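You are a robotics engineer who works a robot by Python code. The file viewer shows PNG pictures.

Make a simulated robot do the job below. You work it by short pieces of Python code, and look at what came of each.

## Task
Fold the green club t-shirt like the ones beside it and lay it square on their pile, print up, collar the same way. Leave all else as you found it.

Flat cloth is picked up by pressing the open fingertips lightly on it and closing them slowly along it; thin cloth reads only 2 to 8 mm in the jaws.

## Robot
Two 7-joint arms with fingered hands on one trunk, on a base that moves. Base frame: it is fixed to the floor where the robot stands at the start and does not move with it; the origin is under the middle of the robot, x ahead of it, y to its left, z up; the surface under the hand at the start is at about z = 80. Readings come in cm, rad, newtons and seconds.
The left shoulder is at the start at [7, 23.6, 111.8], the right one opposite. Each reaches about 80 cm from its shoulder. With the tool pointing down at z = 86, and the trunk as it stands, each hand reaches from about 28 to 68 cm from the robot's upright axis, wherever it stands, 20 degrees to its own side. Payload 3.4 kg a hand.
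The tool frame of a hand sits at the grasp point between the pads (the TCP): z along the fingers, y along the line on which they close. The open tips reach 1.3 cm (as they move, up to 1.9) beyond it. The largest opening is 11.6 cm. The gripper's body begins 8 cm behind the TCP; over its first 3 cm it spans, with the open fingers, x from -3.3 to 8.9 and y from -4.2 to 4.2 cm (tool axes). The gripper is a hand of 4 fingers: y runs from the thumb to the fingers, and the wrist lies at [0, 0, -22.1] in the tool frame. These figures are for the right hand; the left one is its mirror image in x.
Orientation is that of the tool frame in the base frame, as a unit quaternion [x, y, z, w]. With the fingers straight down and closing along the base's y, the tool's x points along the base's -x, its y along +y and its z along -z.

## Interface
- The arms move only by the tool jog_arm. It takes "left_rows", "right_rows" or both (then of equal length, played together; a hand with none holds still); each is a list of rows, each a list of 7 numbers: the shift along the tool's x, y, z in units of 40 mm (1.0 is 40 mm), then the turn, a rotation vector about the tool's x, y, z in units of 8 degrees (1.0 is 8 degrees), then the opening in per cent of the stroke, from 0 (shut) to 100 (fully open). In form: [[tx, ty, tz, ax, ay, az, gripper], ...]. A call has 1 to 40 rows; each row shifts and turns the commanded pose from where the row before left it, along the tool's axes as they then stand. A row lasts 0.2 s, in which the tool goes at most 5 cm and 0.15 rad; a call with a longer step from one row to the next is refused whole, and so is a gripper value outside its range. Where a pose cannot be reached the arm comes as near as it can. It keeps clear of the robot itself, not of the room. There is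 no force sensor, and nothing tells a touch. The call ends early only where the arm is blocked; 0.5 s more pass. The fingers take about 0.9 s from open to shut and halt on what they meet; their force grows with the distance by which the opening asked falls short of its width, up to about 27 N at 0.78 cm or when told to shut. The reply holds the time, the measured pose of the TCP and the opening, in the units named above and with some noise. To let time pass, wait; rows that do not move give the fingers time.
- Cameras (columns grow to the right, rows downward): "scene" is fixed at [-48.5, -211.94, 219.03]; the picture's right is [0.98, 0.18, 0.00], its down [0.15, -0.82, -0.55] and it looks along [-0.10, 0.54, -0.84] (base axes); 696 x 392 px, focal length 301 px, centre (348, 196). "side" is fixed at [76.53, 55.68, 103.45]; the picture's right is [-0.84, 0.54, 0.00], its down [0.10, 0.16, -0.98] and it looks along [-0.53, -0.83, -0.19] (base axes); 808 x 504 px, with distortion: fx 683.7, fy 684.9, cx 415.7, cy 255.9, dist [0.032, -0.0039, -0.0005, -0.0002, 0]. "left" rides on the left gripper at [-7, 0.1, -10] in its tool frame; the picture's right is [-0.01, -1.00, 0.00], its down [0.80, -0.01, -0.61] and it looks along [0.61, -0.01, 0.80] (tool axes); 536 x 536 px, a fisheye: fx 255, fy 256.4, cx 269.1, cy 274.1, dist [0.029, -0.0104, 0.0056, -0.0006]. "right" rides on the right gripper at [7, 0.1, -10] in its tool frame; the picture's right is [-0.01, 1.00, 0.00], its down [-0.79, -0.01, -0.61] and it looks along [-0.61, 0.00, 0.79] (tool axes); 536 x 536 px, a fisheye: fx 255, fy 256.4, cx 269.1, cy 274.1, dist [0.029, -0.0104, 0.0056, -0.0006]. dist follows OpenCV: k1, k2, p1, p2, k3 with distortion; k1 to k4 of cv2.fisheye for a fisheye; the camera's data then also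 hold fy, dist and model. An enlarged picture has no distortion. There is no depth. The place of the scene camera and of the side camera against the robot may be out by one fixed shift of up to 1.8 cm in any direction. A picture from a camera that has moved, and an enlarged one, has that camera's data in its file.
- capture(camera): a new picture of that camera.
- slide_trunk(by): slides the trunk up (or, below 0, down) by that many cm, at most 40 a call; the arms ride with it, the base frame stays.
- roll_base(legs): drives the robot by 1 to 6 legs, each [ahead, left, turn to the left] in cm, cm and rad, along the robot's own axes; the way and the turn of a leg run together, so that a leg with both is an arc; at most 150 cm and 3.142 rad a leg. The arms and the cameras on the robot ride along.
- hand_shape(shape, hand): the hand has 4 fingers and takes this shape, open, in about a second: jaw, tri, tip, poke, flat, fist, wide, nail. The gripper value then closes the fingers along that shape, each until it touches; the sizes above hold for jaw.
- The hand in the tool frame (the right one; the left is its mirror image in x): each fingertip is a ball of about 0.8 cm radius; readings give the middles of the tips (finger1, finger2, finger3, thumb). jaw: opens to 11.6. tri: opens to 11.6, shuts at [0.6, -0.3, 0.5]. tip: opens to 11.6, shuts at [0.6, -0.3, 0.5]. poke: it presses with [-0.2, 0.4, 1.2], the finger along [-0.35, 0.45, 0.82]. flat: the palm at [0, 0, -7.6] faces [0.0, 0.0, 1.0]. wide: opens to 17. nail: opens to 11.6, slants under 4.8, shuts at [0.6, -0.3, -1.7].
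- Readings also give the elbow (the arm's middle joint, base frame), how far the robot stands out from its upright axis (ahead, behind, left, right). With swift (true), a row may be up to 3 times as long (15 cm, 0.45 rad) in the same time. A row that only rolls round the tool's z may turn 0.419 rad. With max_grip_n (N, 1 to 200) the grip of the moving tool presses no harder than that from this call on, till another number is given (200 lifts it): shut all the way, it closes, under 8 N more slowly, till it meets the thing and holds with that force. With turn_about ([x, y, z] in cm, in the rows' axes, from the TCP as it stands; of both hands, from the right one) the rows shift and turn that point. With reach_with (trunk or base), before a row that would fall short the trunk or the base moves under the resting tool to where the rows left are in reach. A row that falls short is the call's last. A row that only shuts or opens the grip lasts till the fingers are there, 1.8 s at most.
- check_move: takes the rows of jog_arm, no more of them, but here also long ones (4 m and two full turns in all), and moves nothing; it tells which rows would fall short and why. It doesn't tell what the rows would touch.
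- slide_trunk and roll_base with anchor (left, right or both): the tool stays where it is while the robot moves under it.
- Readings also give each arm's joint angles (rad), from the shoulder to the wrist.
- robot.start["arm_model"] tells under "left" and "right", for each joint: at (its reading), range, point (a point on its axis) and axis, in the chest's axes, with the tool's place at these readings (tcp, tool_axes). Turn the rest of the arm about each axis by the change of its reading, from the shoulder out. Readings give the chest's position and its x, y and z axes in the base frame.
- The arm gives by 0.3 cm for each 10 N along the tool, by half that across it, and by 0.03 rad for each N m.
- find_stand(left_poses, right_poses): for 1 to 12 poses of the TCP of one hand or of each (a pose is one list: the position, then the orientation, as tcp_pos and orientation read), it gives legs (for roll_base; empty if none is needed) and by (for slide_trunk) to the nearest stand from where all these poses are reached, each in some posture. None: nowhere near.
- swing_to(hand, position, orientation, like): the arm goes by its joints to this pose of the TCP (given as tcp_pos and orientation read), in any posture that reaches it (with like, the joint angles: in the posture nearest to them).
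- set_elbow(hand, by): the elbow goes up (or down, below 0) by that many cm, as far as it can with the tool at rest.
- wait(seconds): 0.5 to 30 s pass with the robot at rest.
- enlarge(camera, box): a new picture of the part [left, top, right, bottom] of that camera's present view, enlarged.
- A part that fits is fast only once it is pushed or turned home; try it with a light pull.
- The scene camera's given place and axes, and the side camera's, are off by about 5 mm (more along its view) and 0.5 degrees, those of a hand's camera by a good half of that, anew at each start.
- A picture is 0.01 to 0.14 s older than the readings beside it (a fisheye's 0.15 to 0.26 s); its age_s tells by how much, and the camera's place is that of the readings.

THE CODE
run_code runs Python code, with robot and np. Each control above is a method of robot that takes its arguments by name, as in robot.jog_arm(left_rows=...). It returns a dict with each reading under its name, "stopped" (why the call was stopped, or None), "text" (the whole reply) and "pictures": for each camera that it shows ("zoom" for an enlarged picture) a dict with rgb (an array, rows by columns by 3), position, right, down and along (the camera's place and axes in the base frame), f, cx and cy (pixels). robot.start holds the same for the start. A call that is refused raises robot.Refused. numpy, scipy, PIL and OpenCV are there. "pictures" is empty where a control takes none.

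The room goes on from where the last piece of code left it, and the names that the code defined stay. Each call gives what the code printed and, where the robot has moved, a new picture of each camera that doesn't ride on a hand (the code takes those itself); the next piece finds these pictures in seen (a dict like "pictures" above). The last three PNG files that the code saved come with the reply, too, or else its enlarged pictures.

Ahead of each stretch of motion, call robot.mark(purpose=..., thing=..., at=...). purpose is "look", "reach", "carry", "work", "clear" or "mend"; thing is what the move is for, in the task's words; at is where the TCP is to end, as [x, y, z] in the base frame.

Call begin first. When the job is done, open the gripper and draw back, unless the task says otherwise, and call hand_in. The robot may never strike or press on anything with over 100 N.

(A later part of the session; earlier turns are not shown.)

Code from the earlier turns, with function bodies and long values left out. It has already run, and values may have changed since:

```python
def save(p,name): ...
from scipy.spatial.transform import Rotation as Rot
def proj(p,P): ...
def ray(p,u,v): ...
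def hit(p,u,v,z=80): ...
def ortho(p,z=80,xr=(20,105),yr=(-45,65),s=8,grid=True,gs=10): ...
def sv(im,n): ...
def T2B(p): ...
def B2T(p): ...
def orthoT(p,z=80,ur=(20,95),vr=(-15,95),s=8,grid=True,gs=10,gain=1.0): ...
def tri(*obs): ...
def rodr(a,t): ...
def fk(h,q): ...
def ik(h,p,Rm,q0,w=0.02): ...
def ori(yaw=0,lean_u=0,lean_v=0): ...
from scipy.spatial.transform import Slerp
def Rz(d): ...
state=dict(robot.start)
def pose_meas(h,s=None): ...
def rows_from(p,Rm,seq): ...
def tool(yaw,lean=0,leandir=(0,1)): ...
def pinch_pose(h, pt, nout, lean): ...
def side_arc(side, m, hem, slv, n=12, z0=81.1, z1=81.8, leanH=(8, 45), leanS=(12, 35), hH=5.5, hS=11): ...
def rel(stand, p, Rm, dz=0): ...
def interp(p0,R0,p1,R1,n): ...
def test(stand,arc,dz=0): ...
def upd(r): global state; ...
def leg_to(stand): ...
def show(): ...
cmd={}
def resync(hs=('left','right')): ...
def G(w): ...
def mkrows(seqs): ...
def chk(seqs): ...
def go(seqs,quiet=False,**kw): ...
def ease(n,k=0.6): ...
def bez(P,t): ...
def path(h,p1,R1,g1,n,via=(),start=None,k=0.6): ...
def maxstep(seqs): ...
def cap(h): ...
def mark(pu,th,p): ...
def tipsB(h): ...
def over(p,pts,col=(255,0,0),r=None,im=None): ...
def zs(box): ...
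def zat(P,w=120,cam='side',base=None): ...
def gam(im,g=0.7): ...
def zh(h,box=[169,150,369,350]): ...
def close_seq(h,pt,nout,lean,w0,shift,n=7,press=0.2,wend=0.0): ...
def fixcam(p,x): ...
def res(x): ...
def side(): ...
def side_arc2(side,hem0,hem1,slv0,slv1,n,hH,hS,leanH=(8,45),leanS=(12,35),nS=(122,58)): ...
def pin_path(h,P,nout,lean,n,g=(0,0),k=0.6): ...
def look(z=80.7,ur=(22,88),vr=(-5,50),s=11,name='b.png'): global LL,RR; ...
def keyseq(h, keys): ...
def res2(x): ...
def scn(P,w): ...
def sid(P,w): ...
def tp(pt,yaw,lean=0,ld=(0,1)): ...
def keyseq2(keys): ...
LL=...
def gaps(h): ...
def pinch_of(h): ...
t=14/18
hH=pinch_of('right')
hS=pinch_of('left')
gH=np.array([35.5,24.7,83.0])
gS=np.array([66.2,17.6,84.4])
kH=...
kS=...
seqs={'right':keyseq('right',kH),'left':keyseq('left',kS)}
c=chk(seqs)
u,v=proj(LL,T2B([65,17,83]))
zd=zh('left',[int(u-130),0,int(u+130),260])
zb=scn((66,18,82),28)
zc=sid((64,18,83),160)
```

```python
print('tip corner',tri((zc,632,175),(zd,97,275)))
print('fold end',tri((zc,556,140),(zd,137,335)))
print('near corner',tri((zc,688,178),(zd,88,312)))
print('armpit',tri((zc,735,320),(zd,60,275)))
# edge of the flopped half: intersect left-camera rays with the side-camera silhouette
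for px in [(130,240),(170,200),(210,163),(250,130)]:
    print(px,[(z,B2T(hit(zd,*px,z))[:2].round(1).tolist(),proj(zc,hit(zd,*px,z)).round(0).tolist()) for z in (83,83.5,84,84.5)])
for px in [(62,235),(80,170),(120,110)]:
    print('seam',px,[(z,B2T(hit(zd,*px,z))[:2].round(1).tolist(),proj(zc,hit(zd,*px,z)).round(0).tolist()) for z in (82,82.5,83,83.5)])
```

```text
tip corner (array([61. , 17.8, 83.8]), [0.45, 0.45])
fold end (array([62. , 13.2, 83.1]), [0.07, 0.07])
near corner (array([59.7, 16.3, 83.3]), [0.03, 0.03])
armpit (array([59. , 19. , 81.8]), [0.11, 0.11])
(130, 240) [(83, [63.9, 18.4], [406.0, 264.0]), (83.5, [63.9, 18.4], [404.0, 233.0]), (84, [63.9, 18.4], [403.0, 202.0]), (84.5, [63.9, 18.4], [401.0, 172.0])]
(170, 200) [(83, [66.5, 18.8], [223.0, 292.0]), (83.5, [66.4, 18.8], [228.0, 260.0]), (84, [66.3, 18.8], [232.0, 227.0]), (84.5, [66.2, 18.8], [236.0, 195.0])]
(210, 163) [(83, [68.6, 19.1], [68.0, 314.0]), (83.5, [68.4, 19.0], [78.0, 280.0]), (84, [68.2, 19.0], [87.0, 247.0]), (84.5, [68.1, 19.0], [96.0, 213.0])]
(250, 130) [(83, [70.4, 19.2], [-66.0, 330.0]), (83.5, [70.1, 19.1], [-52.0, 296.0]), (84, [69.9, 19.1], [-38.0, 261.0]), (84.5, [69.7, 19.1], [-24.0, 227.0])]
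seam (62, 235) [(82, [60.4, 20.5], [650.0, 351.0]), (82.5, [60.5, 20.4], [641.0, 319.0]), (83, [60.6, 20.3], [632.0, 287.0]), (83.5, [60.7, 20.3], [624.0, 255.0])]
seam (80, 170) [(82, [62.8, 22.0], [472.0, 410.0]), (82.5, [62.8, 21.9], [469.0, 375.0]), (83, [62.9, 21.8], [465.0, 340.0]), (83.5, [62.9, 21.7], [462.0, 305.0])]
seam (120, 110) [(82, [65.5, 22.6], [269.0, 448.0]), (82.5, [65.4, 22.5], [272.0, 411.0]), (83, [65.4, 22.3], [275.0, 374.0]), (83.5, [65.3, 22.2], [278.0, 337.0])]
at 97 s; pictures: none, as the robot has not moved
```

```python
s0=np.array([74.3,19.8,86.0])
p1,R1_=pinch_pose('left',s0,0,28)
seqs={'left':path('left',p1,R1_,G(7.4),11,via=[(68,16,90)],k=0.4)}
c=chk(seqs);print(maxstep(seqs),c)
ext={'left':seqs['left']+keyseq('left',[(0,s0,0,28,7.4),(4,s0-[0,0,4.8],0,28,7.4)])};print(chk(ext))
if c.startswith('every'):
    mark('mend','green t-shirt, narrow shoulder folds',p1)
    go(seqs)
    LL=cap('left')
    sv(gam(np.hstack([orthoT(LL,z=81.2,ur=(52,84),vr=(3,37),s=20,gs=5)])),'b.png')
    sv(gam(LL['rgb']),'a.png')
```

```text
{'left_rows': (np.float64(1.99), np.float64(0.134), 11)} every row is in reach
left 
every row is in reach
left 
t 100.0 stand [10.9 20.3] -0.2 stopped None chest z 111.85
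left tcp [75.81 20.22 87.05] w 7.32 q [1.583, 0.082, -1.77, 1.049, -1.895, 1.143, -0.476] elbow [ 46.  43. 111.]
   tips [[77.71, 24.62, 87.47], [74.32, 24.66, 85.64], [74.34, 15.69, 85.76], [77.75, 15.78, 87.5]]
right tcp [35.65 16.17 87.63] w 3.38 q [1.503, 0.3, -1.611, 2.286, 1.548, -1.735, 1.99] elbow [ 45.  -9. 110.]
   tips [[38.16, 17.95, 86.82], [38.17, 14.16, 87.52], [33.2, 14.19, 87.45], [33.11, 17.98, 86.85]]
left err [ 0.07  0.42 -0.28] [-0.3  0.2  0.2] w 7.32
at 100 s; pictures: scene, side, b.png, a.png
```

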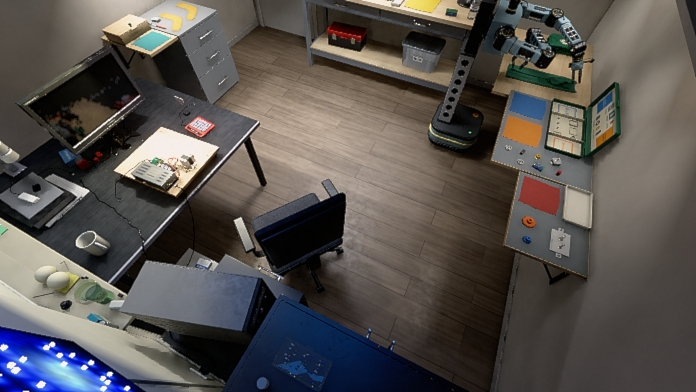

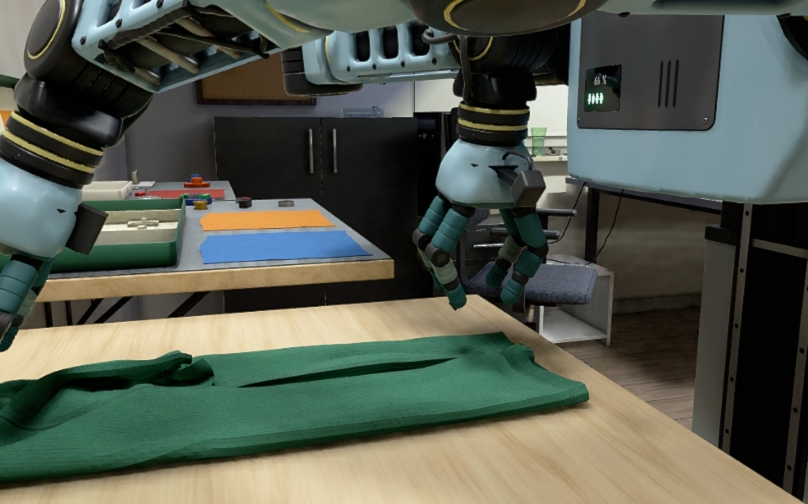

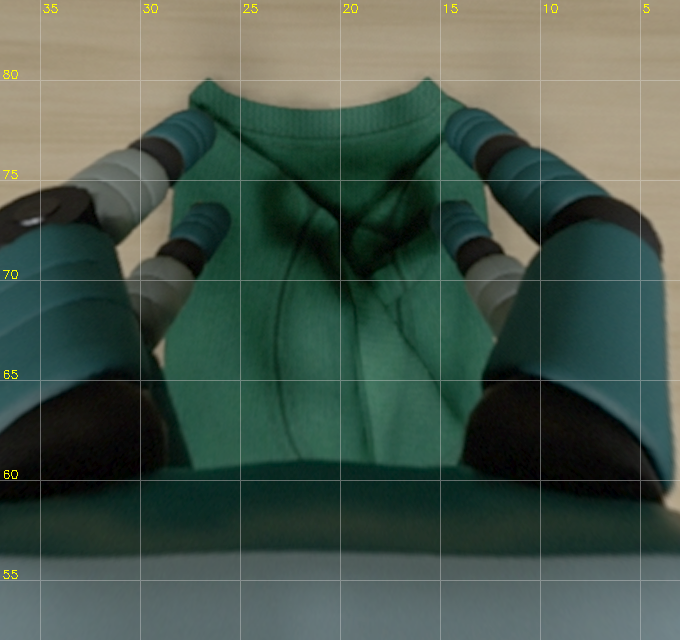

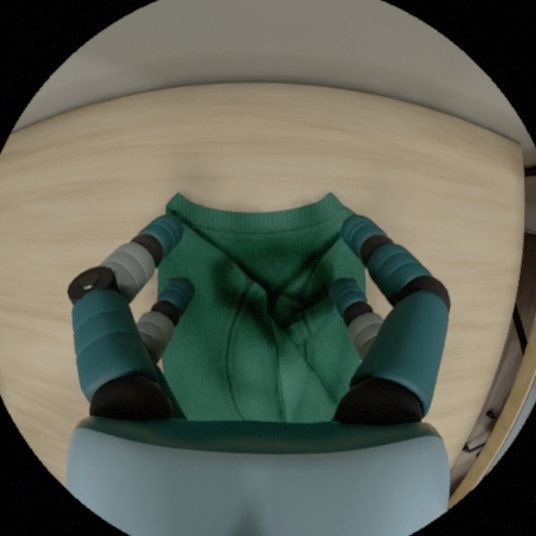

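```python
s1=np.array([73.5,19.7,81.45])
sq=keyseq('left',[(0,s0,0,28,7.4),(3,s1+[0,0,1.3],0,28,5.4),(3,s1,0,28,5.4),(1,s1,0,28,5.4),(6,s1,0,28,8.6)])
mark('mend','green t-shirt, narrow shoulder folds',sq[-1][0])
go({'left':sq},max_grip_n=200)
print(state['left_fingertips'])
LL=cap('left')
sv(gam(np.hstack([orthoT(LL,z=81.2,ur=(52,84),vr=(3,37),s=20,gs=5)])),'b.png')
sv(gam(scn((70,20,82),36)['rgb'],0.6),'c.png')
```

```text
t 104.4 stand [10.9 20.3] -0.2 stopped None chest z 111.85
left tcp [74.95 19.87 82.61] w 8.69 q [1.513, 0.075, -1.815, 1.054, -1.955, 1.08, -0.414] elbow [ 45.  43. 110.]
   tips [[76.9, 24.97, 83.0], [73.5, 25.14, 81.27], [73.47, 14.72, 81.31], [76.86, 14.86, 83.08]]
right tcp [35.63 16.16 87.63] w 3.38 q [1.503, 0.3, -1.611, 2.285, 1.548, -1.735, 1.99] elbow [ 45.  -9. 110.]
   tips [[38.15, 17.95, 86.82], [38.15, 14.15, 87.52], [33.18, 14.18, 87.45], [33.1, 17.97, 86.85]]
left err [ 0.01  0.17 -0.17] [-0.3  0.2  0.2] w 8.69
[[-1.94, 5.09, 0.55], [1.88, 5.28, 0.49], [1.95, -5.14, 0.48], [-1.88, -5.02, 0.49]]
at 104 s; pictures: scene, side, b.png, c.png
```

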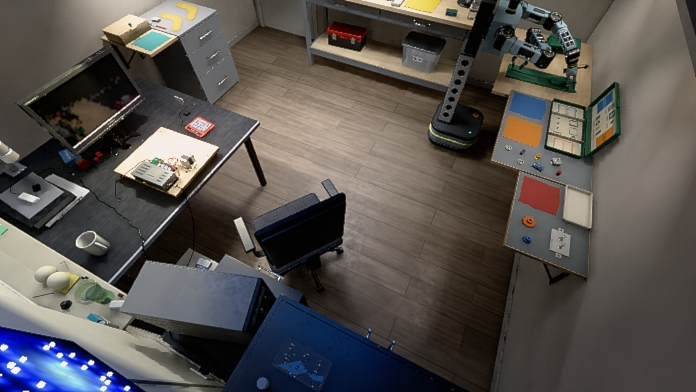

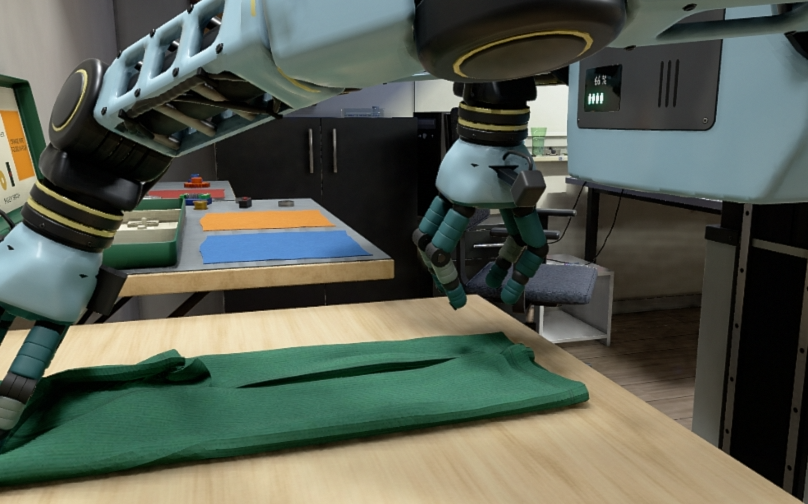

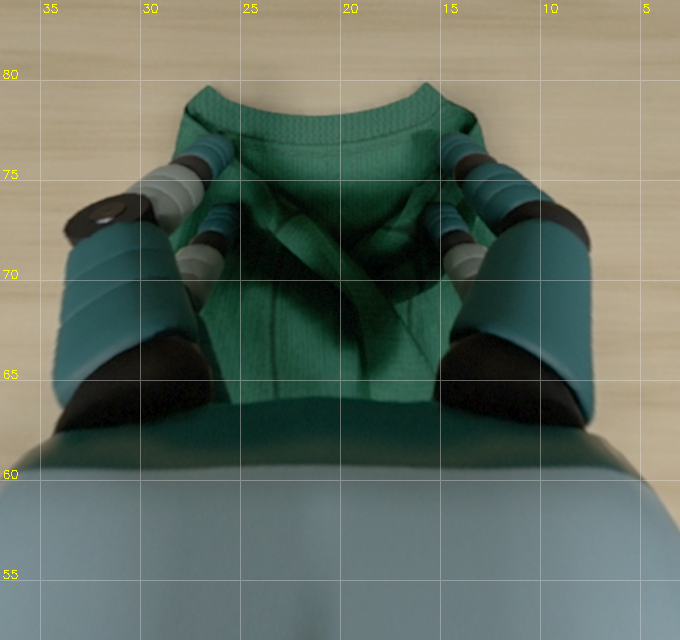

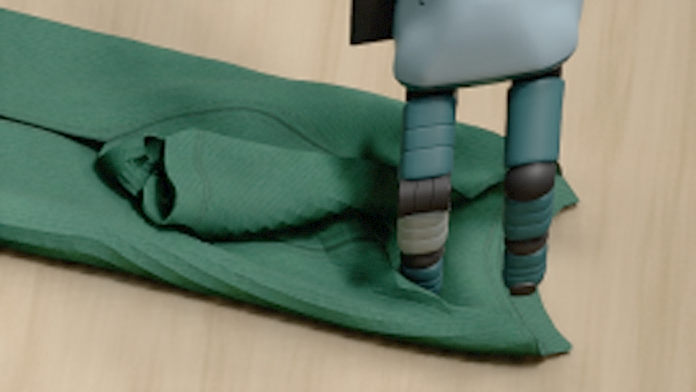

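```python
sq=keyseq('left',[(0,s1,0,28,8.6),(6,s1+[0,0.1,0],0,28,11.6),(1,s1+[0,0.1,0],0,28,11.6)])
mark('mend','green t-shirt, narrow shoulder folds',sq[-1][0])
go({'left':sq})
LL=cap('left')
sv(gam(np.hstack([orthoT(LL,z=81.2,ur=(52,84),vr=(3,37),s=20,gs=5)])),'b.png')
sv(gam(scn((70,20,82),36)['rgb'],0.6),'c.png')
```

```text
t 107.1 stand [10.9 20.3] -0.2 stopped None chest z 111.85
left tcp [74.99 19.93 82.59] w 11.59 q [1.511, 0.075, -1.815, 1.056, -1.955, 1.08, -0.415] elbow [ 45.  43. 110.]
   tips [[76.84, 26.57, 82.97], [73.54, 26.58, 81.2], [73.59, 13.21, 81.25], [76.84, 13.34, 83.15]]
right tcp [35.64 16.16 87.63] w 3.38 q [1.503, 0.3, -1.611, 2.285, 1.548, -1.735, 1.99] elbow [ 45.  -9. 110.]
   tips [[38.16, 17.95, 86.82], [38.16, 14.16, 87.52], [33.19, 14.18, 87.45], [33.11, 17.98, 86.85]]
left err [ 0.04  0.13 -0.19] [-0.3  0.2  0.2] w 11.59
at 107 s; pictures: scene, side, b.png, c.png
```

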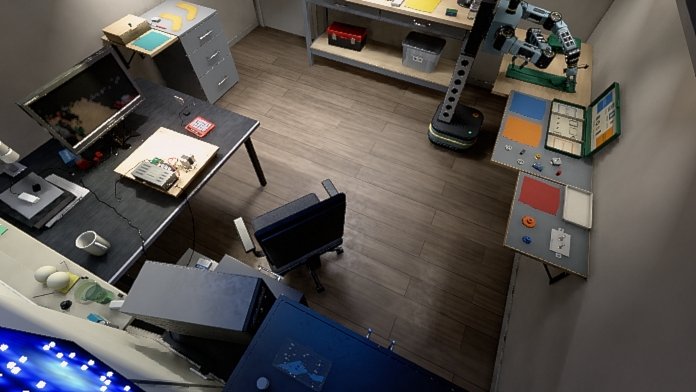

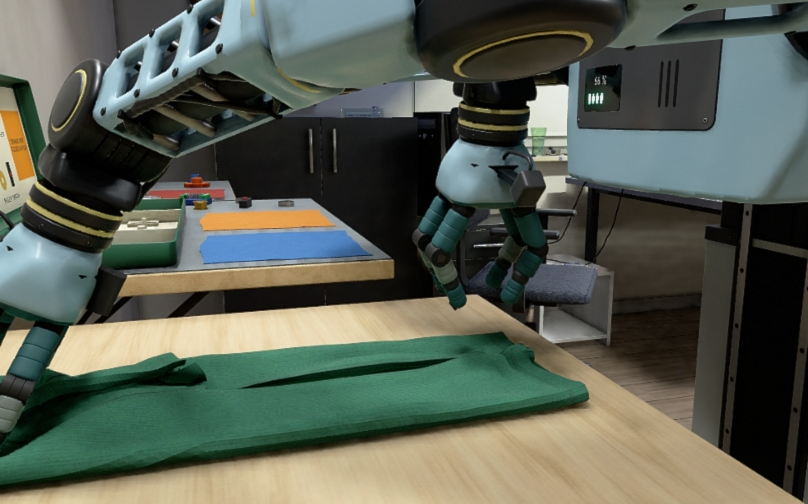

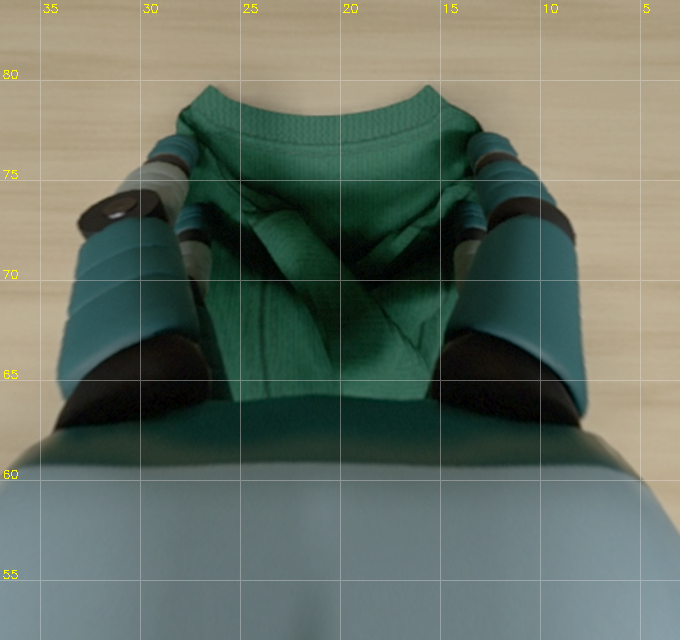

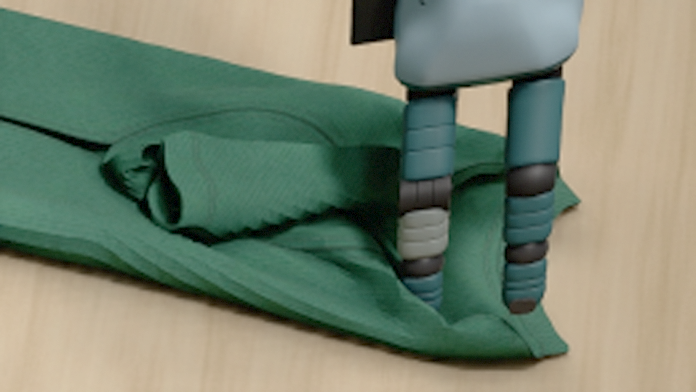

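```python
s2=s1+[0,0.1,0]
p1,R1_=tp((64,19.5,88.5),20,4,(-1,0))
sq=keyseq('left',[(0,s2,0,28,11.6),(2,s2+[0,0,2.5],0,28,11.6)])
sq+=path('left',p1,R1_,G(4.0),8,via=[(72,20,89)],start=sq[-1],k=0.4)
seqs={'left':sq}
c=chk(seqs);print(maxstep(seqs),c)
if c.startswith('every'):
    mark('mend','green t-shirt, doubled left sleeve',p1)
    go(seqs)
    LL=cap('left')
    sv(gam(np.hstack([orthoT(LL,z=z,ur=(52,84),vr=(3,37),s=20,gs=5) for z in (81.2,83.5)])),'b.png')
    zb=scn((68,20,82),40);sv(gam(zb['rgb'],0.6),'c.png')
    zc=sid((66,19,83),200);sv(gam(zc['rgb'],0.55),'a.png')
```

```text
{'left_rows': (np.float64(1.88), np.float64(0.082), 10)} every row is in reach
left 
t 109.8 stand [10.9 20.3] -0.2 stopped None chest z 111.85
left tcp [64.   19.76 88.65] w 3.51 q [1.593, 0.162, -1.632, 1.248, -1.593, 1.491, -0.126] elbow [ 46.  46. 112.]
   tips [[65.05, 22.42, 88.42], [61.46, 21.06, 88.18], [62.99, 17.29, 88.3], [66.74, 18.01, 88.4]]
right tcp [35.65 16.16 87.63] w 3.38 q [1.503, 0.3, -1.611, 2.285, 1.548, -1.735, 1.99] elbow [ 45.  -9. 110.]
   tips [[38.17, 17.94, 86.82], [38.17, 14.15, 87.52], [33.2, 14.18, 87.45], [33.12, 17.97, 86.85]]
left err [ 0.04  0.26 -0.35] [-0.   0.2  0.4] w 3.51
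at 110 s; pictures: scene, side, b.png, c.png, a.png
```

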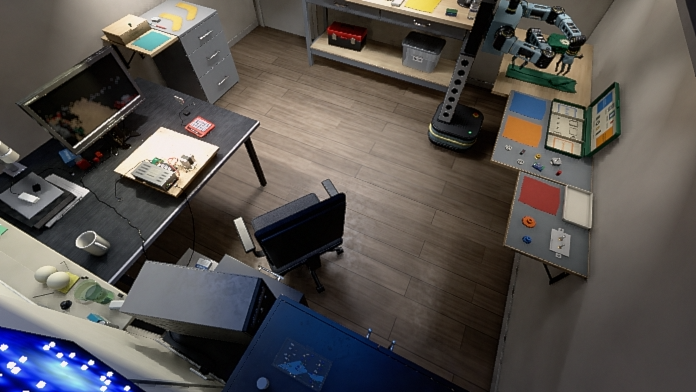

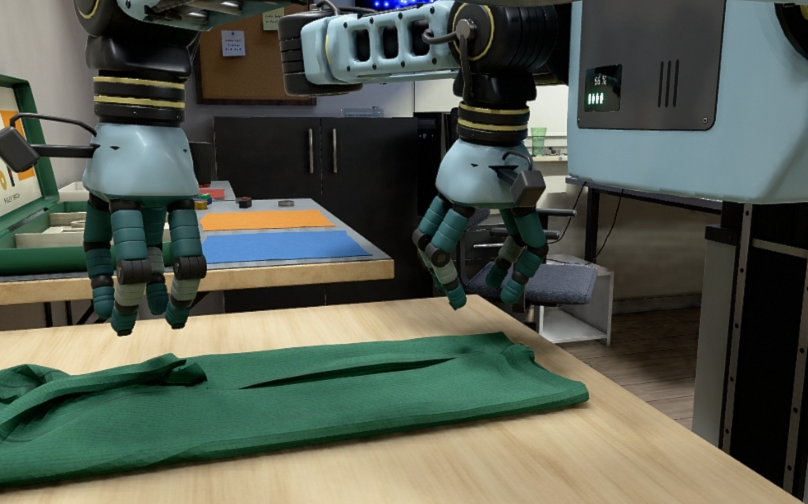

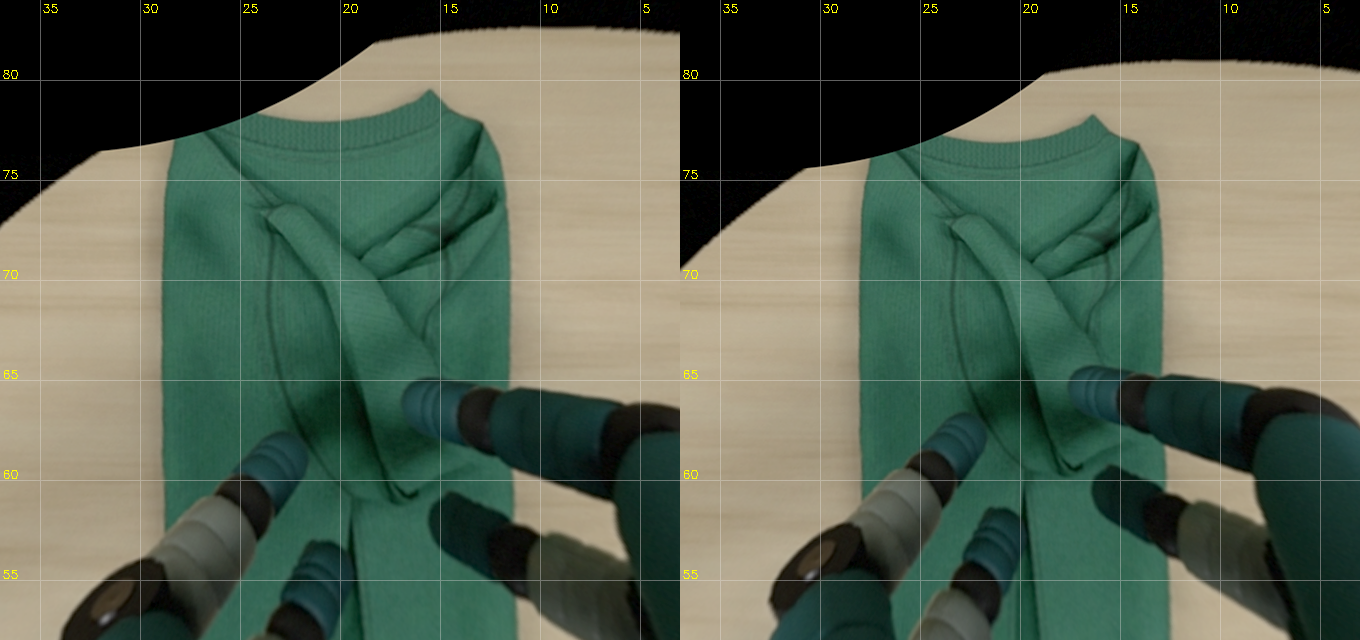

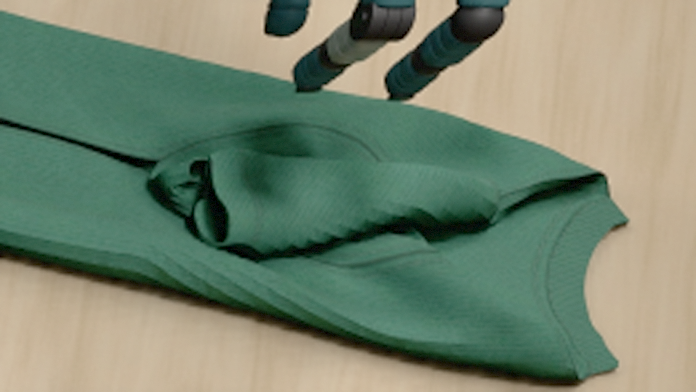

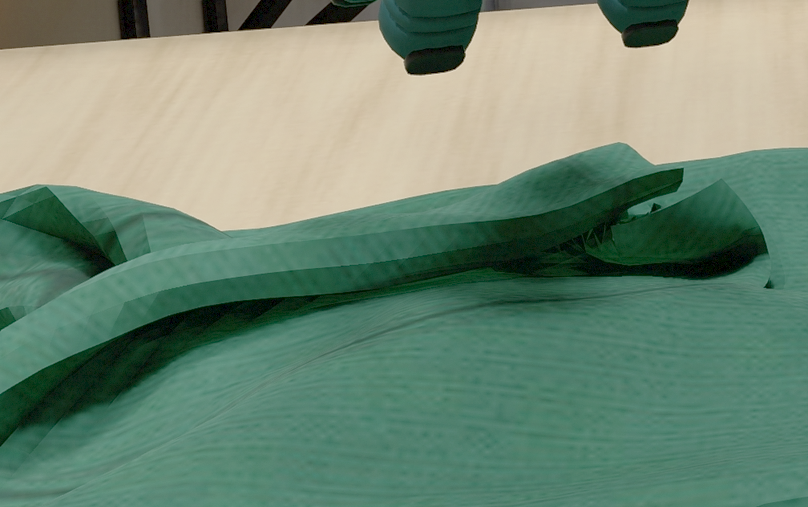

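```python
md=np.array([0.55,-0.835,0]);r0=np.array([62.5,21.9,83.6])
p1,R1_=pinch_pose('left',r0+[-0.3,0.5,3.0],-57,30)
sq=path('left',p1,R1_,G(2.4),11,k=0.15)
sq+=keyseq('left',[(0,r0+[-0.3,0.5,3.0],-57,30,2.4),(3,r0,-57,30,2.4),(5,r0+md*6,-57,30,2.4),(5,r0+md*12-[0,0,0.5],-57,30,2.4),(2,r0+md*14-[0,0,0.6],-57,30,2.4),(3,r0+md*14+[-1,1,4.5],-57,30,2.4)])
seqs={'left':sq}
c=chk(seqs);print(maxstep(seqs),c)
if c.startswith('every'):
    mark('mend','green t-shirt, doubled left sleeve',sq[-1][0])
    go(seqs)
    LL=cap('left')
    sv(gam(np.hstack([orthoT(LL,z=z,ur=(52,84),vr=(3,37),s=20,gs=5) for z in (81.2,)])),'b.png')
    zb=scn((68,20,82),40);sv(gam(zb['rgb'],0.6),'c.png')
    zc=sid((66,19,83),200);sv(gam(zc['rgb'],0.55),'a.png')
```

```text
{'left_rows': (np.float64(1.76), np.float64(0.138), 29)} every row is in reach
left 
t 116.3 stand [10.9 20.3] -0.2 stopped None chest z 111.82
left tcp [70.08 10.27 89.27] w 2.44 q [1.51, 0.12, -1.583, 1.145, -1.639, 0.997, -1.527] elbow [ 46.  44. 110.]
   tips [[72.76, 9.75, 89.94], [70.93, 12.59, 87.9], [67.65, 10.35, 87.94], [69.48, 7.56, 89.83]]
right tcp [35.66 16.15 87.63] w 3.38 q [1.503, 0.3, -1.611, 2.285, 1.55, -1.735, 1.99] elbow [ 45.  -9. 110.]
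   tips [[38.17, 17.94, 86.82], [38.17, 14.14, 87.52], [33.2, 14.17, 87.45], [33.12, 17.96, 86.85]]
left err [ 0.12  0.23 -0.21] [-0.3 -0.1  0.2] w 2.44
at 116 s; pictures: scene, side, b.png, c.png, a.png
```

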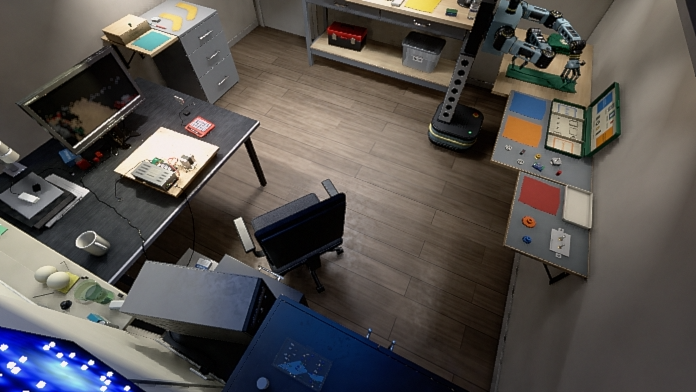

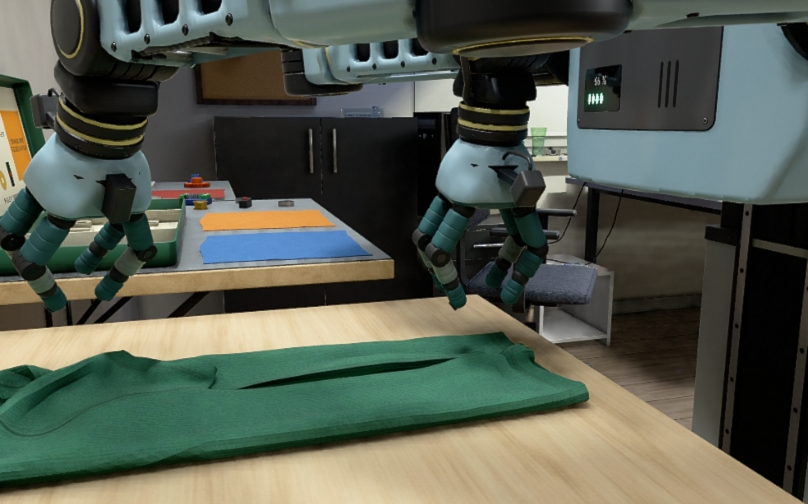

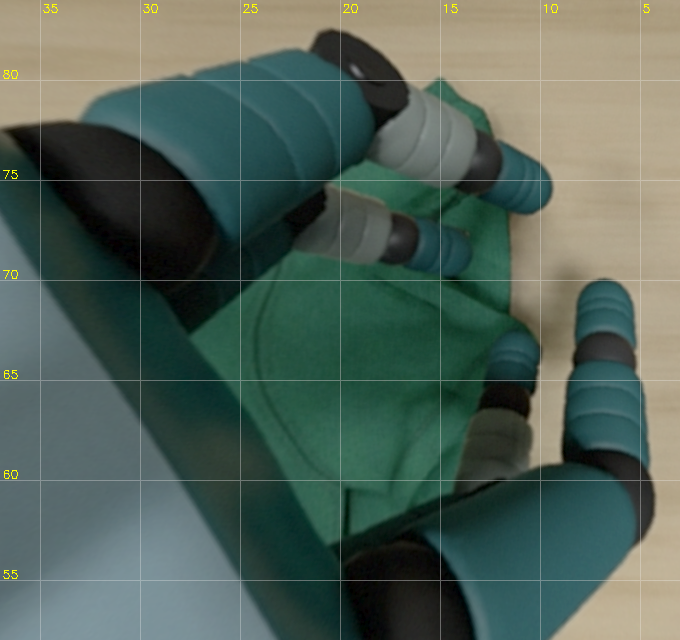

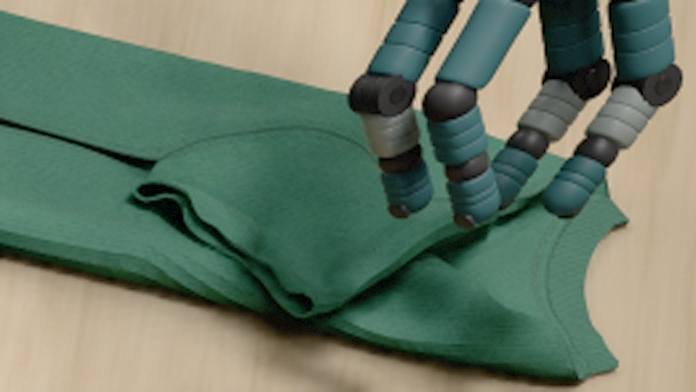

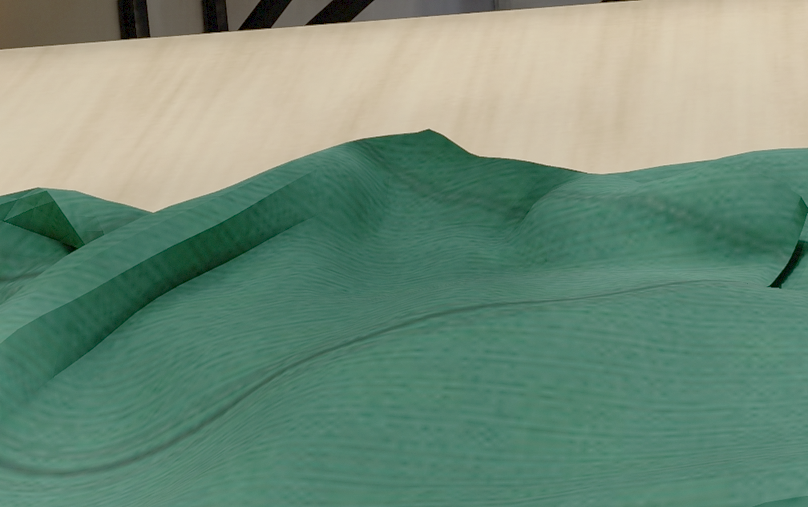

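```python
def pose_P(h,pt,out=18,fwd=0):
    s=1 if h=='left' else -1
    Rm=rodr(np.array([0,1.,0]),np.radians(fwd))@tool(90,out,(0,s))
    off=np.array([-1.9 if h=='left' else 1.9,0,0.5])
    return np.asarray(pt,float)-Rm@off,Rm
def keyP(vs,keys):
    # keys: (n, u, z, out, fwd, width); vs: {hand: v of the outer pair}
    out={}
    for h,v in vs.items():
        seq=[]
        for a,b in zip(keys[:-1],keys[1:]):
            for t in np.arange(1,b[0]+1)/b[0]:
                f=lambda i: a[i]+(b[i]-a[i])*t
                seq.append((*pose_P(h,(f(1),v,f(2)),f(3),f(4)),G(f(5))))
        out[h]=seq
    return out
vs={'left':26.3,'right':13.0}
def testP(stand,keys,dz,vs=vs):
    seqs=keyP(vs,keys);rr={}
    for h in seqs:
        p,Rm=pose_meas(h)
        seq=[rel(stand,a,b,dz) for a,b,g in seqs[h]]
        s=1 if h=='left' else -1
        pm,Rmid=rel(stand,*tp((50,stand[1]+s*17,92),0),dz)
        pre=interp(p,Rm,pm,Rmid,4)+interp(pm,Rmid,seq[0][0],seq[0][1],6)
        rr[h+'_rows']=rows_from(p,Rm,[(a,b,30) for a,b in pre+seq])
    return robot.check_move(**rr)['text'].split('fingertips')[0]
keys=[(0,34.4,86,18,0,4),(2,34.4,81.2,18,0,4),(1,36,81.2,18,0,0),(3,44,95,18,0,0),(3,60,95,18,5,0),(3,71,85,18,8,0),(2,75,84,18,-10,4),(3,81.5,84,18,-25,4)]
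for st,dz in [((10.9,20.3,-0.2),0),((10.9,20.3,-0.2),6),((10.9,20.3,-0.2),10),((8,20.3,0),0),((8,20.3,0),5)]:
    print(st,dz,testP(st,keys,dz),'\n')
```

```text
(10.9, 20.3, -0.2) 0 left hand would fall short: row 9, 10, 11, 12 (row 9: joint 4 at its end (1 is at the shoulder); short by 0.8 cm and 0.052 rad; another posture of the arm reaches the last pose; with reach_with the robot looks for a place from which the rows are in reach)
right hand would fall short: row 8, 9, 10, 11, 12, 13 (row 8: joint 4 at its end (1 is at the shoulder); short by 1.7 cm and 0.122 rad; the last pose is in reach with the trunk moved by -10.0 cm; with reach_with the robot looks for a place from which the rows are in reach)
left  

(10.9, 20.3, -0.2) 6 right hand would fall short: row 10, 22 (row 10: joint 4 at its end (1 is at the shoulder); short by 2.7 cm and 0.209 rad; the last pose is in reach with the trunk moved by -15.0 cm; with reach_with the robot looks for a place from which the rows are in reach)
left  

(10.9, 20.3, -0.2) 10 left hand would fall short: row 22, 23 (row 22: the arm is stretched; short by 1.3 cm and 0.0 rad; another posture of the arm reaches the last pose; with reach_with the robot looks for a place from which the rows are in reach)
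right hand would fall short: row 22, 23 (row 22: the arm is stretched; short by 1.1 cm and 0.0 rad; the last pose is in reach with the trunk moved by -20.0 cm; with reach_with the robot looks for a place from which the rows are in reach)
left  

(8, 20.3, 0) 0 left hand would fall short: row 22, 23, 24, 26, 27 (row 22: the arm is stretched; short by 2.8 cm and 0.017 rad; no clear posture reaches the last pose from here; it does with the base 10.0 cm ahead and 0.0 to the left; it does with the tool turned by [-0.192, -0.454, 0.14] rad about the base axes; with reach_with the robot looks for a place from which the rows are in reach)
right hand would fall short: row 10, 11, 22, 23, 27 (row 10: joint 4 at its end (1 is at the shoulder); short by 1.7 cm and 0.14 rad; the last pose is in reach with the trunk moved by -5.0 cm; with reach_with the robot looks for a place from which the rows are in reach)
left  

(8, 20.3, 0) 5 left hand would fall short: row 22, 23, 24, 25, 26, 27 (row 22: the arm is stretched; short by 3.3 cm and 0.017 rad; no clear posture reaches the last pose from here; it does with the base 10.0 cm ahead and 0.0 to the left; it does with the tool turned by [-0.192, -0.454, 0.14] rad about the base axes; with reach_with the robot looks for a place from which the rows are in reach)
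right hand would fall short: row 22, 23, 24, 25, 26, 27 (row 22: the arm is stretched; short by 3.0 cm and 0.017 rad; the last pose is in reach with the trunk moved by -10.0 cm; with reach_with the robot looks for a place from which the rows are in reach)
left
at 116 s; pictures: scene, side
```

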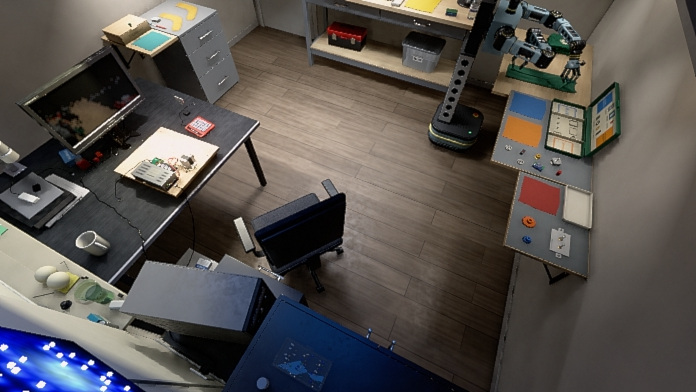

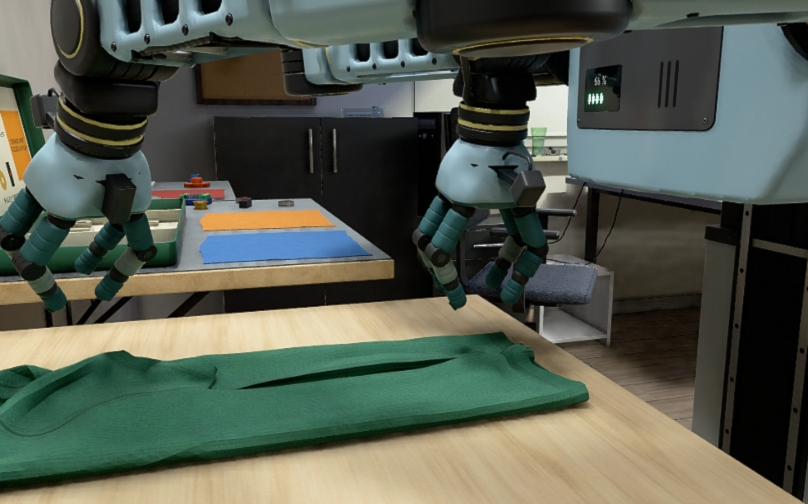

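```python
vs={'left':26.2,'right':13.0}
mark('reach','green t-shirt, hem',(34.4,19.6,86))
r=upd(robot.slide_trunk(by=10));show()
for h in('left','right'):
    p,Rm,g=cmd[h];cmd[h]=(p+[0,0,10],Rm,g)
    pm,Rq=pose_meas(h);print(h,(B2T(pm)-cmd[h][0]).round(2))
def path2(h,p1,R1,g1,n,Rmid,via=(),k=0.3):
    p0,R0,g0=cmd[h]
    a=np.linalg.norm(Rot.from_matrix(R0.T@Rmid).as_rotvec());b=np.linalg.norm(Rot.from_matrix(Rmid.T@R1).as_rotvec())
    sl=Slerp([0,a/(a+b),1],Rot.from_matrix([R0,Rmid,R1]))
    return [(bez([p0,*via,p1],t),sl(min(tr,1)).as_matrix(),g0+(g1-g0)*t) for t,tr in zip(ease(n,0.7),ease(n,k))]
seqs={'left':path2('left',*pose_P('left',(34.4,vs['left'],86),15),G(4.0),25,tool(20),via=[(62,36,99),(40,34,92)],k=0.1),
      'right':path2('right',*pose_P('right',(34.4,vs['right'],86),15),G(4.0),25,tool(0),via=[(46,8,97),(40,8,91)],k=0.1)}
c=chk(seqs);print(maxstep(seqs),c)
```

```text
t 118.1 stand [10.9 20.3] -0.2 stopped None chest z 121.82
left tcp [70.1  10.34 99.29] w 2.44 q [1.51, 0.124, -1.587, 1.148, -1.637, 0.995, -1.527] elbow [ 45.  44. 120.]
   tips [[72.77, 9.81, 99.95], [70.95, 12.65, 97.91], [67.66, 10.42, 97.96], [69.49, 7.62, 99.85]]
right tcp [35.76 15.98 97.63] w 3.38 q [1.501, 0.3, -1.613, 2.285, 1.546, -1.733, 1.99] elbow [ 45.  -9. 120.]
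   tips [[38.28, 17.77, 96.82], [38.28, 13.97, 97.52], [33.31, 14.0, 97.45], [33.23, 17.79, 96.85]]
left [ 0.14  0.3  -0.19]
right [ 0.26  0.02 -0.03]
{'left_rows': (np.float64(2.76), np.float64(0.113), 25), 'right_rows': (np.float64(1.07), np.float64(0.134), 25)} every row is in reach
left
at 118 s; pictures: scene, side
```

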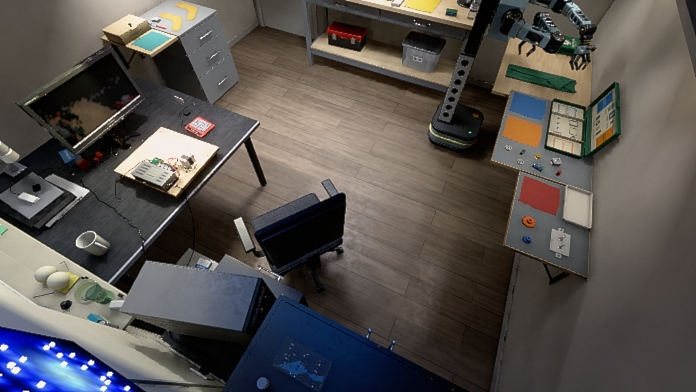

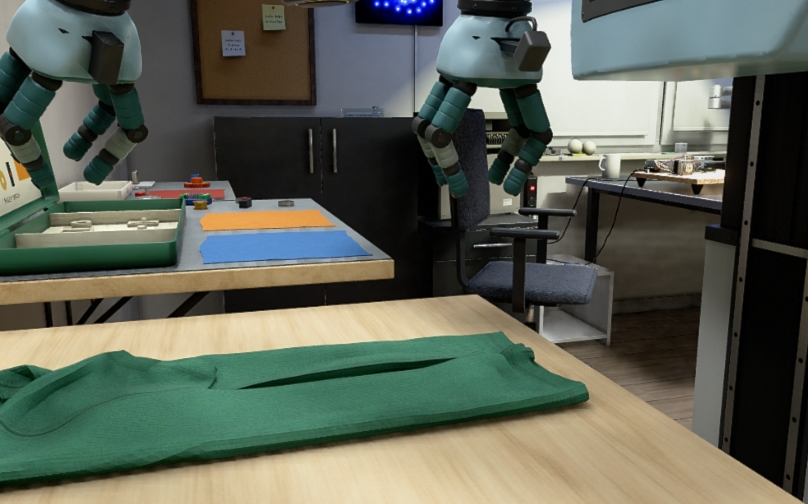

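```python
LL=cap('left');RR=cap('right');zb=scn((55,20,81),80)
sv(gam(np.hstack([orthoT(p,z=81,ur=(24,84),vr=(3,37),s=13,gs=5) for p in (LL,RR,zb)])),'c.png')
mark('reach','green t-shirt, hem',seqs['left'][-1][0])
go(seqs)
LL=cap('left');RR=cap('right')
sv(gam(np.hstack([orthoT(p,z=81,ur=(24,50),vr=(3,37),s=20,gs=5) for p in (LL,RR)])),'b.png')
sv(gam(sid((33,20,82),200)['rgb'],0.55),'a.png')
```

```text
t 124.1 stand [10.9 20.3] -0.2 stopped None chest z 121.79
left tcp [34.33 24.62 86.59] w 3.83 q [1.168, 0.756, -1.829, 2.457, -2.231, 1.216, 1.787] elbow [ 38.  60. 113.]
   tips [[31.54, 26.4, 85.63], [31.63, 22.66, 86.53], [37.09, 22.62, 86.61], [37.16, 26.29, 85.68]]
right tcp [34.62 14.85 86.77] w 3.88 q [1.442, 0.712, -2.058, 2.47, 0.962, -1.061, -1.26] elbow [ 40. -20. 118.]
   tips [[31.87, 13.11, 85.85], [31.82, 16.8, 86.78], [37.47, 16.84, 86.77], [37.31, 13.11, 85.82]]
left err [-0.07  0.13 -0.38] [-0.3  0.   0. ] w 3.83
right err [ 0.22  0.14 -0.2 ] [-0.1 -0.1 -0.2] w 3.88
at 124 s; pictures: scene, side, c.png, b.png, a.png
```

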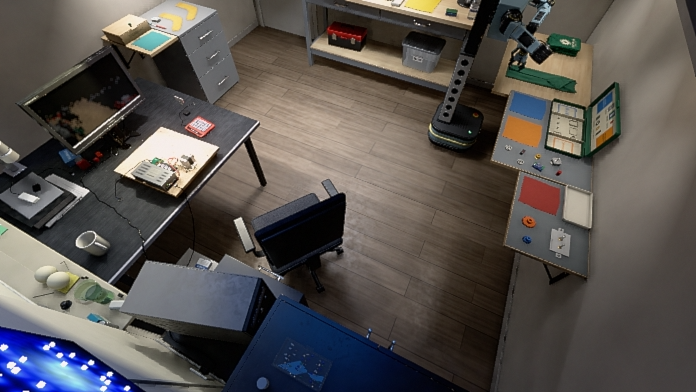

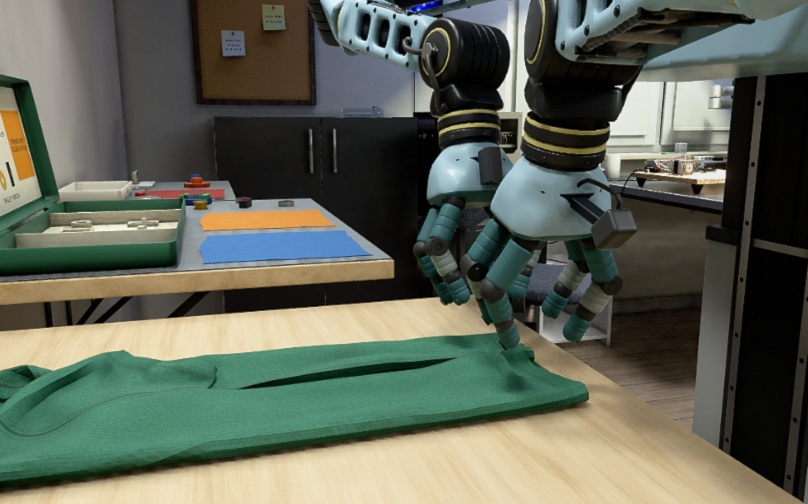

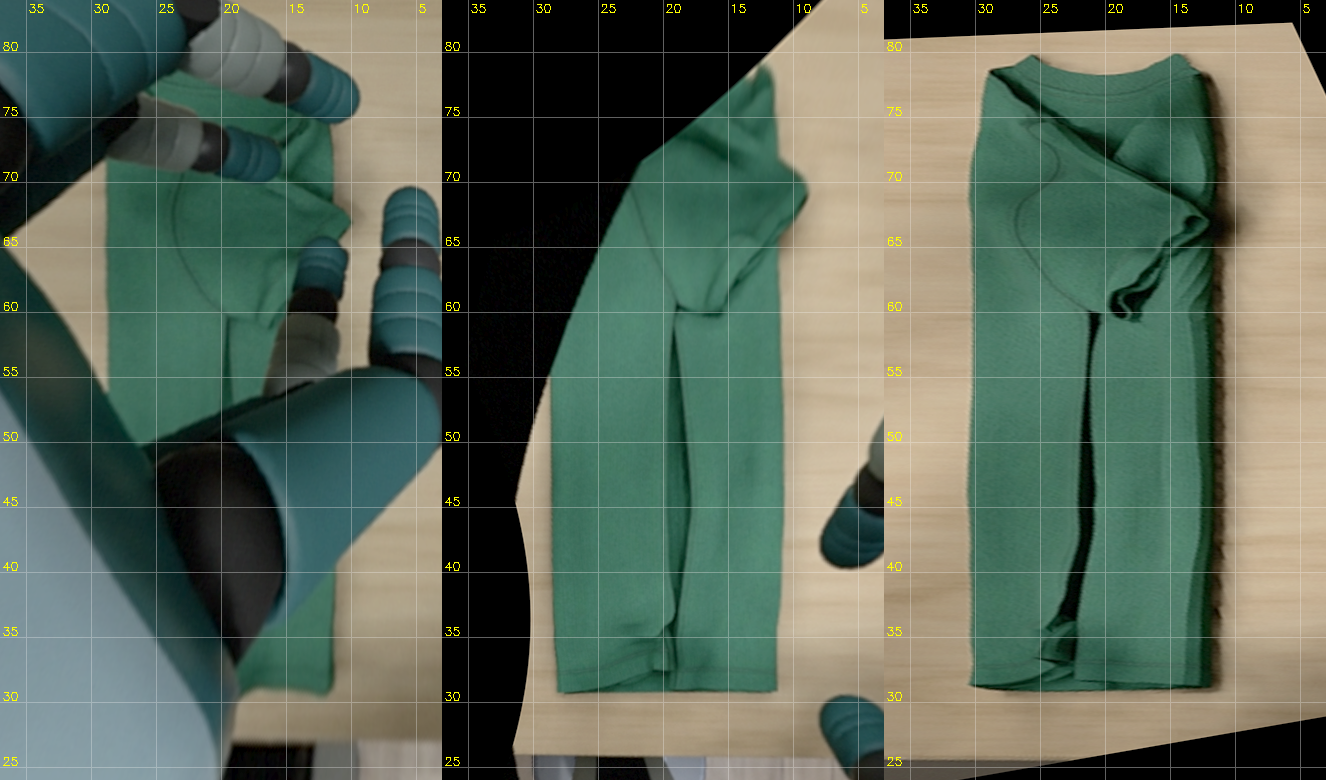

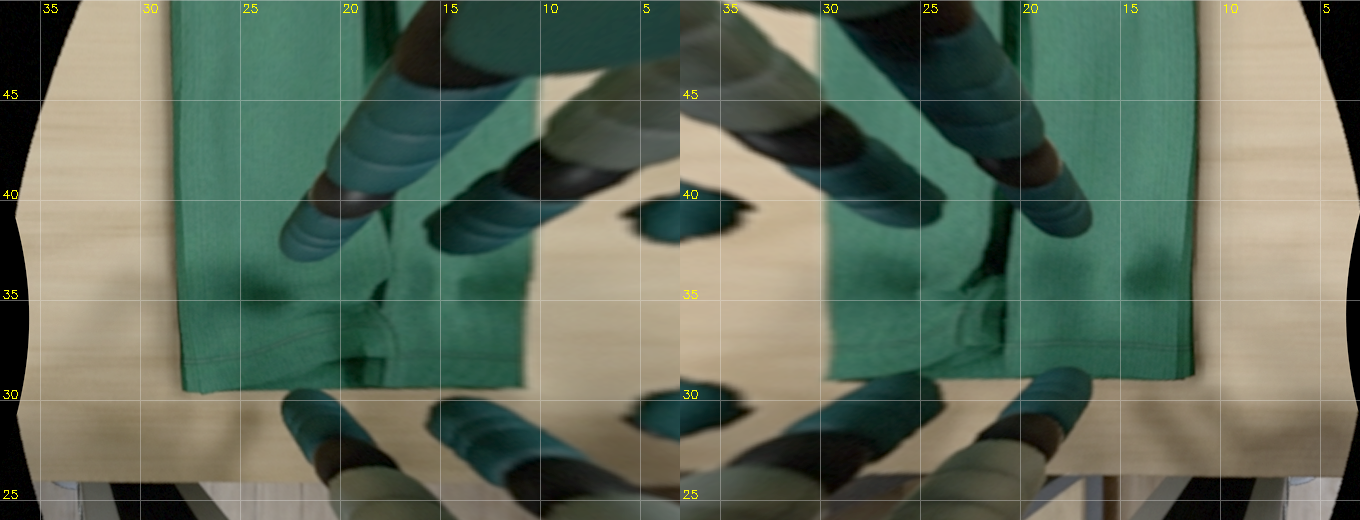

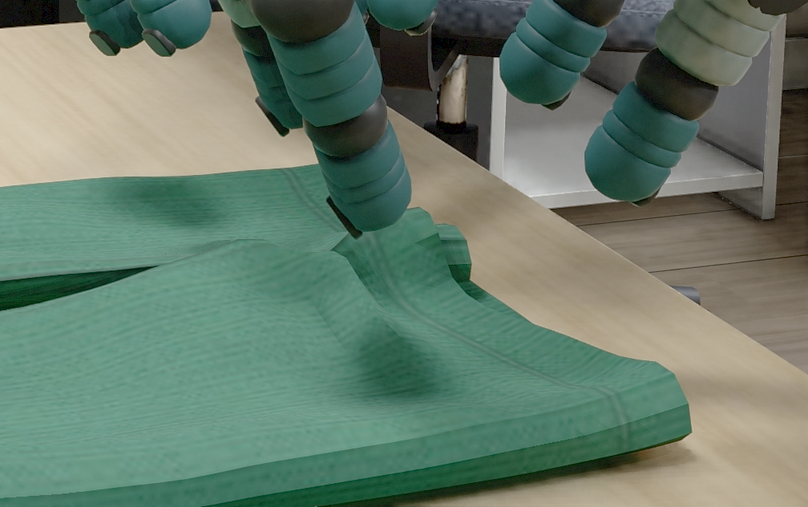

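```python
def keyP2(keys,dz={'left':0.3,'right':0.13},vc=19.7):
    # keys: (n, u, half spacing, z, out, fwd, width); z is the wanted real height of the outer tips' middles
    out={}
    for h,s in (('left',1),('right',-1)):
        seq=[]
        for a,b in zip(keys[:-1],keys[1:]):
            for t in np.arange(1,b[0]+1)/b[0]:
                f=lambda i: a[i]+(b[i]-a[i])*t
                seq.append((*pose_P(h,(f(1),vc+s*f(2),f(3)+dz[h]),f(4),f(5)),G(f(6))))
        out[h]=seq
    return out
keys=[(0,34.4,6.6,85.8,15,0,4),(2,39,6.5,86,15,0,6.5),(3,48.5,6.3,85,15,0,11.5),(2,50.4,6.2,82.8,15,0,11.5),(3,50.4,6.2,81.2,15,0,11.5),(1,50.4,6.2,81.2,15,0,11.5),(5,50.4,8.3,81.2,15,0,11.5),(1,50.4,8.3,81.2,15,0,11.5)]
seqs=keyP2(keys,vc=19.6)
c=chk(seqs);print(maxstep(seqs),c)
if c.startswith('every'):
    mark('work','green t-shirt, ease side folds to the pile width',seqs['left'][-1][0])
    go(seqs)
    print(state['left_fingertips'],state['right_fingertips'])
    LL=cap('left');RR=cap('right');zb=scn((55,20,81),80)
    sv(gam(np.hstack([orthoT(p,z=81,ur=(24,84),vr=(3,37),s=13,gs=5) for p in (LL,RR,zb)])),'c.png')
```

```text
{'left_rows': (np.float64(3.18), np.float64(0.0), 17), 'right_rows': (np.float64(3.18), np.float64(0.0), 17)} every row is in reach
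left 
t 128.1 stand [10.9 20.3] -0.2 stopped None chest z 121.75
left tcp [50.5  26.36 82.12] w 11.43 q [1.199, 0.693, -1.733, 1.883, -1.892, 1.035, 1.241] elbow [ 39.  59. 113.]
   tips [[44.03, 28.16, 81.12], [44.07, 24.39, 82.2], [56.98, 24.44, 82.23], [57.05, 27.93, 81.1]]
right tcp [50.71 13.03 82.29] w 11.59 q [1.438, 0.656, -2.002, 1.888, 1.365, -0.874, -1.866] elbow [ 41. -18. 117.]
   tips [[44.13, 11.34, 81.26], [44.18, 15.0, 82.28], [57.16, 15.03, 82.33], [57.22, 11.39, 81.39]]
left err [ 0.1   0.17 -0.35] [-0.3  0.   0. ] w 11.43
right err [ 0.31  0.02 -0.01] [-0.1 -0.1 -0.2] w 11.59
[[-2.0, 6.46, 0.49], [1.92, 6.43, 0.45], [1.89, -6.48, 0.4], [-1.78, -6.56, 0.57]] [[1.91, 6.57, 0.54], [-1.89, 6.53, 0.5], [-1.96, -6.45, 0.5], [1.8, -6.52, 0.47]]
at 128 s; pictures: scene, side, c.png
```

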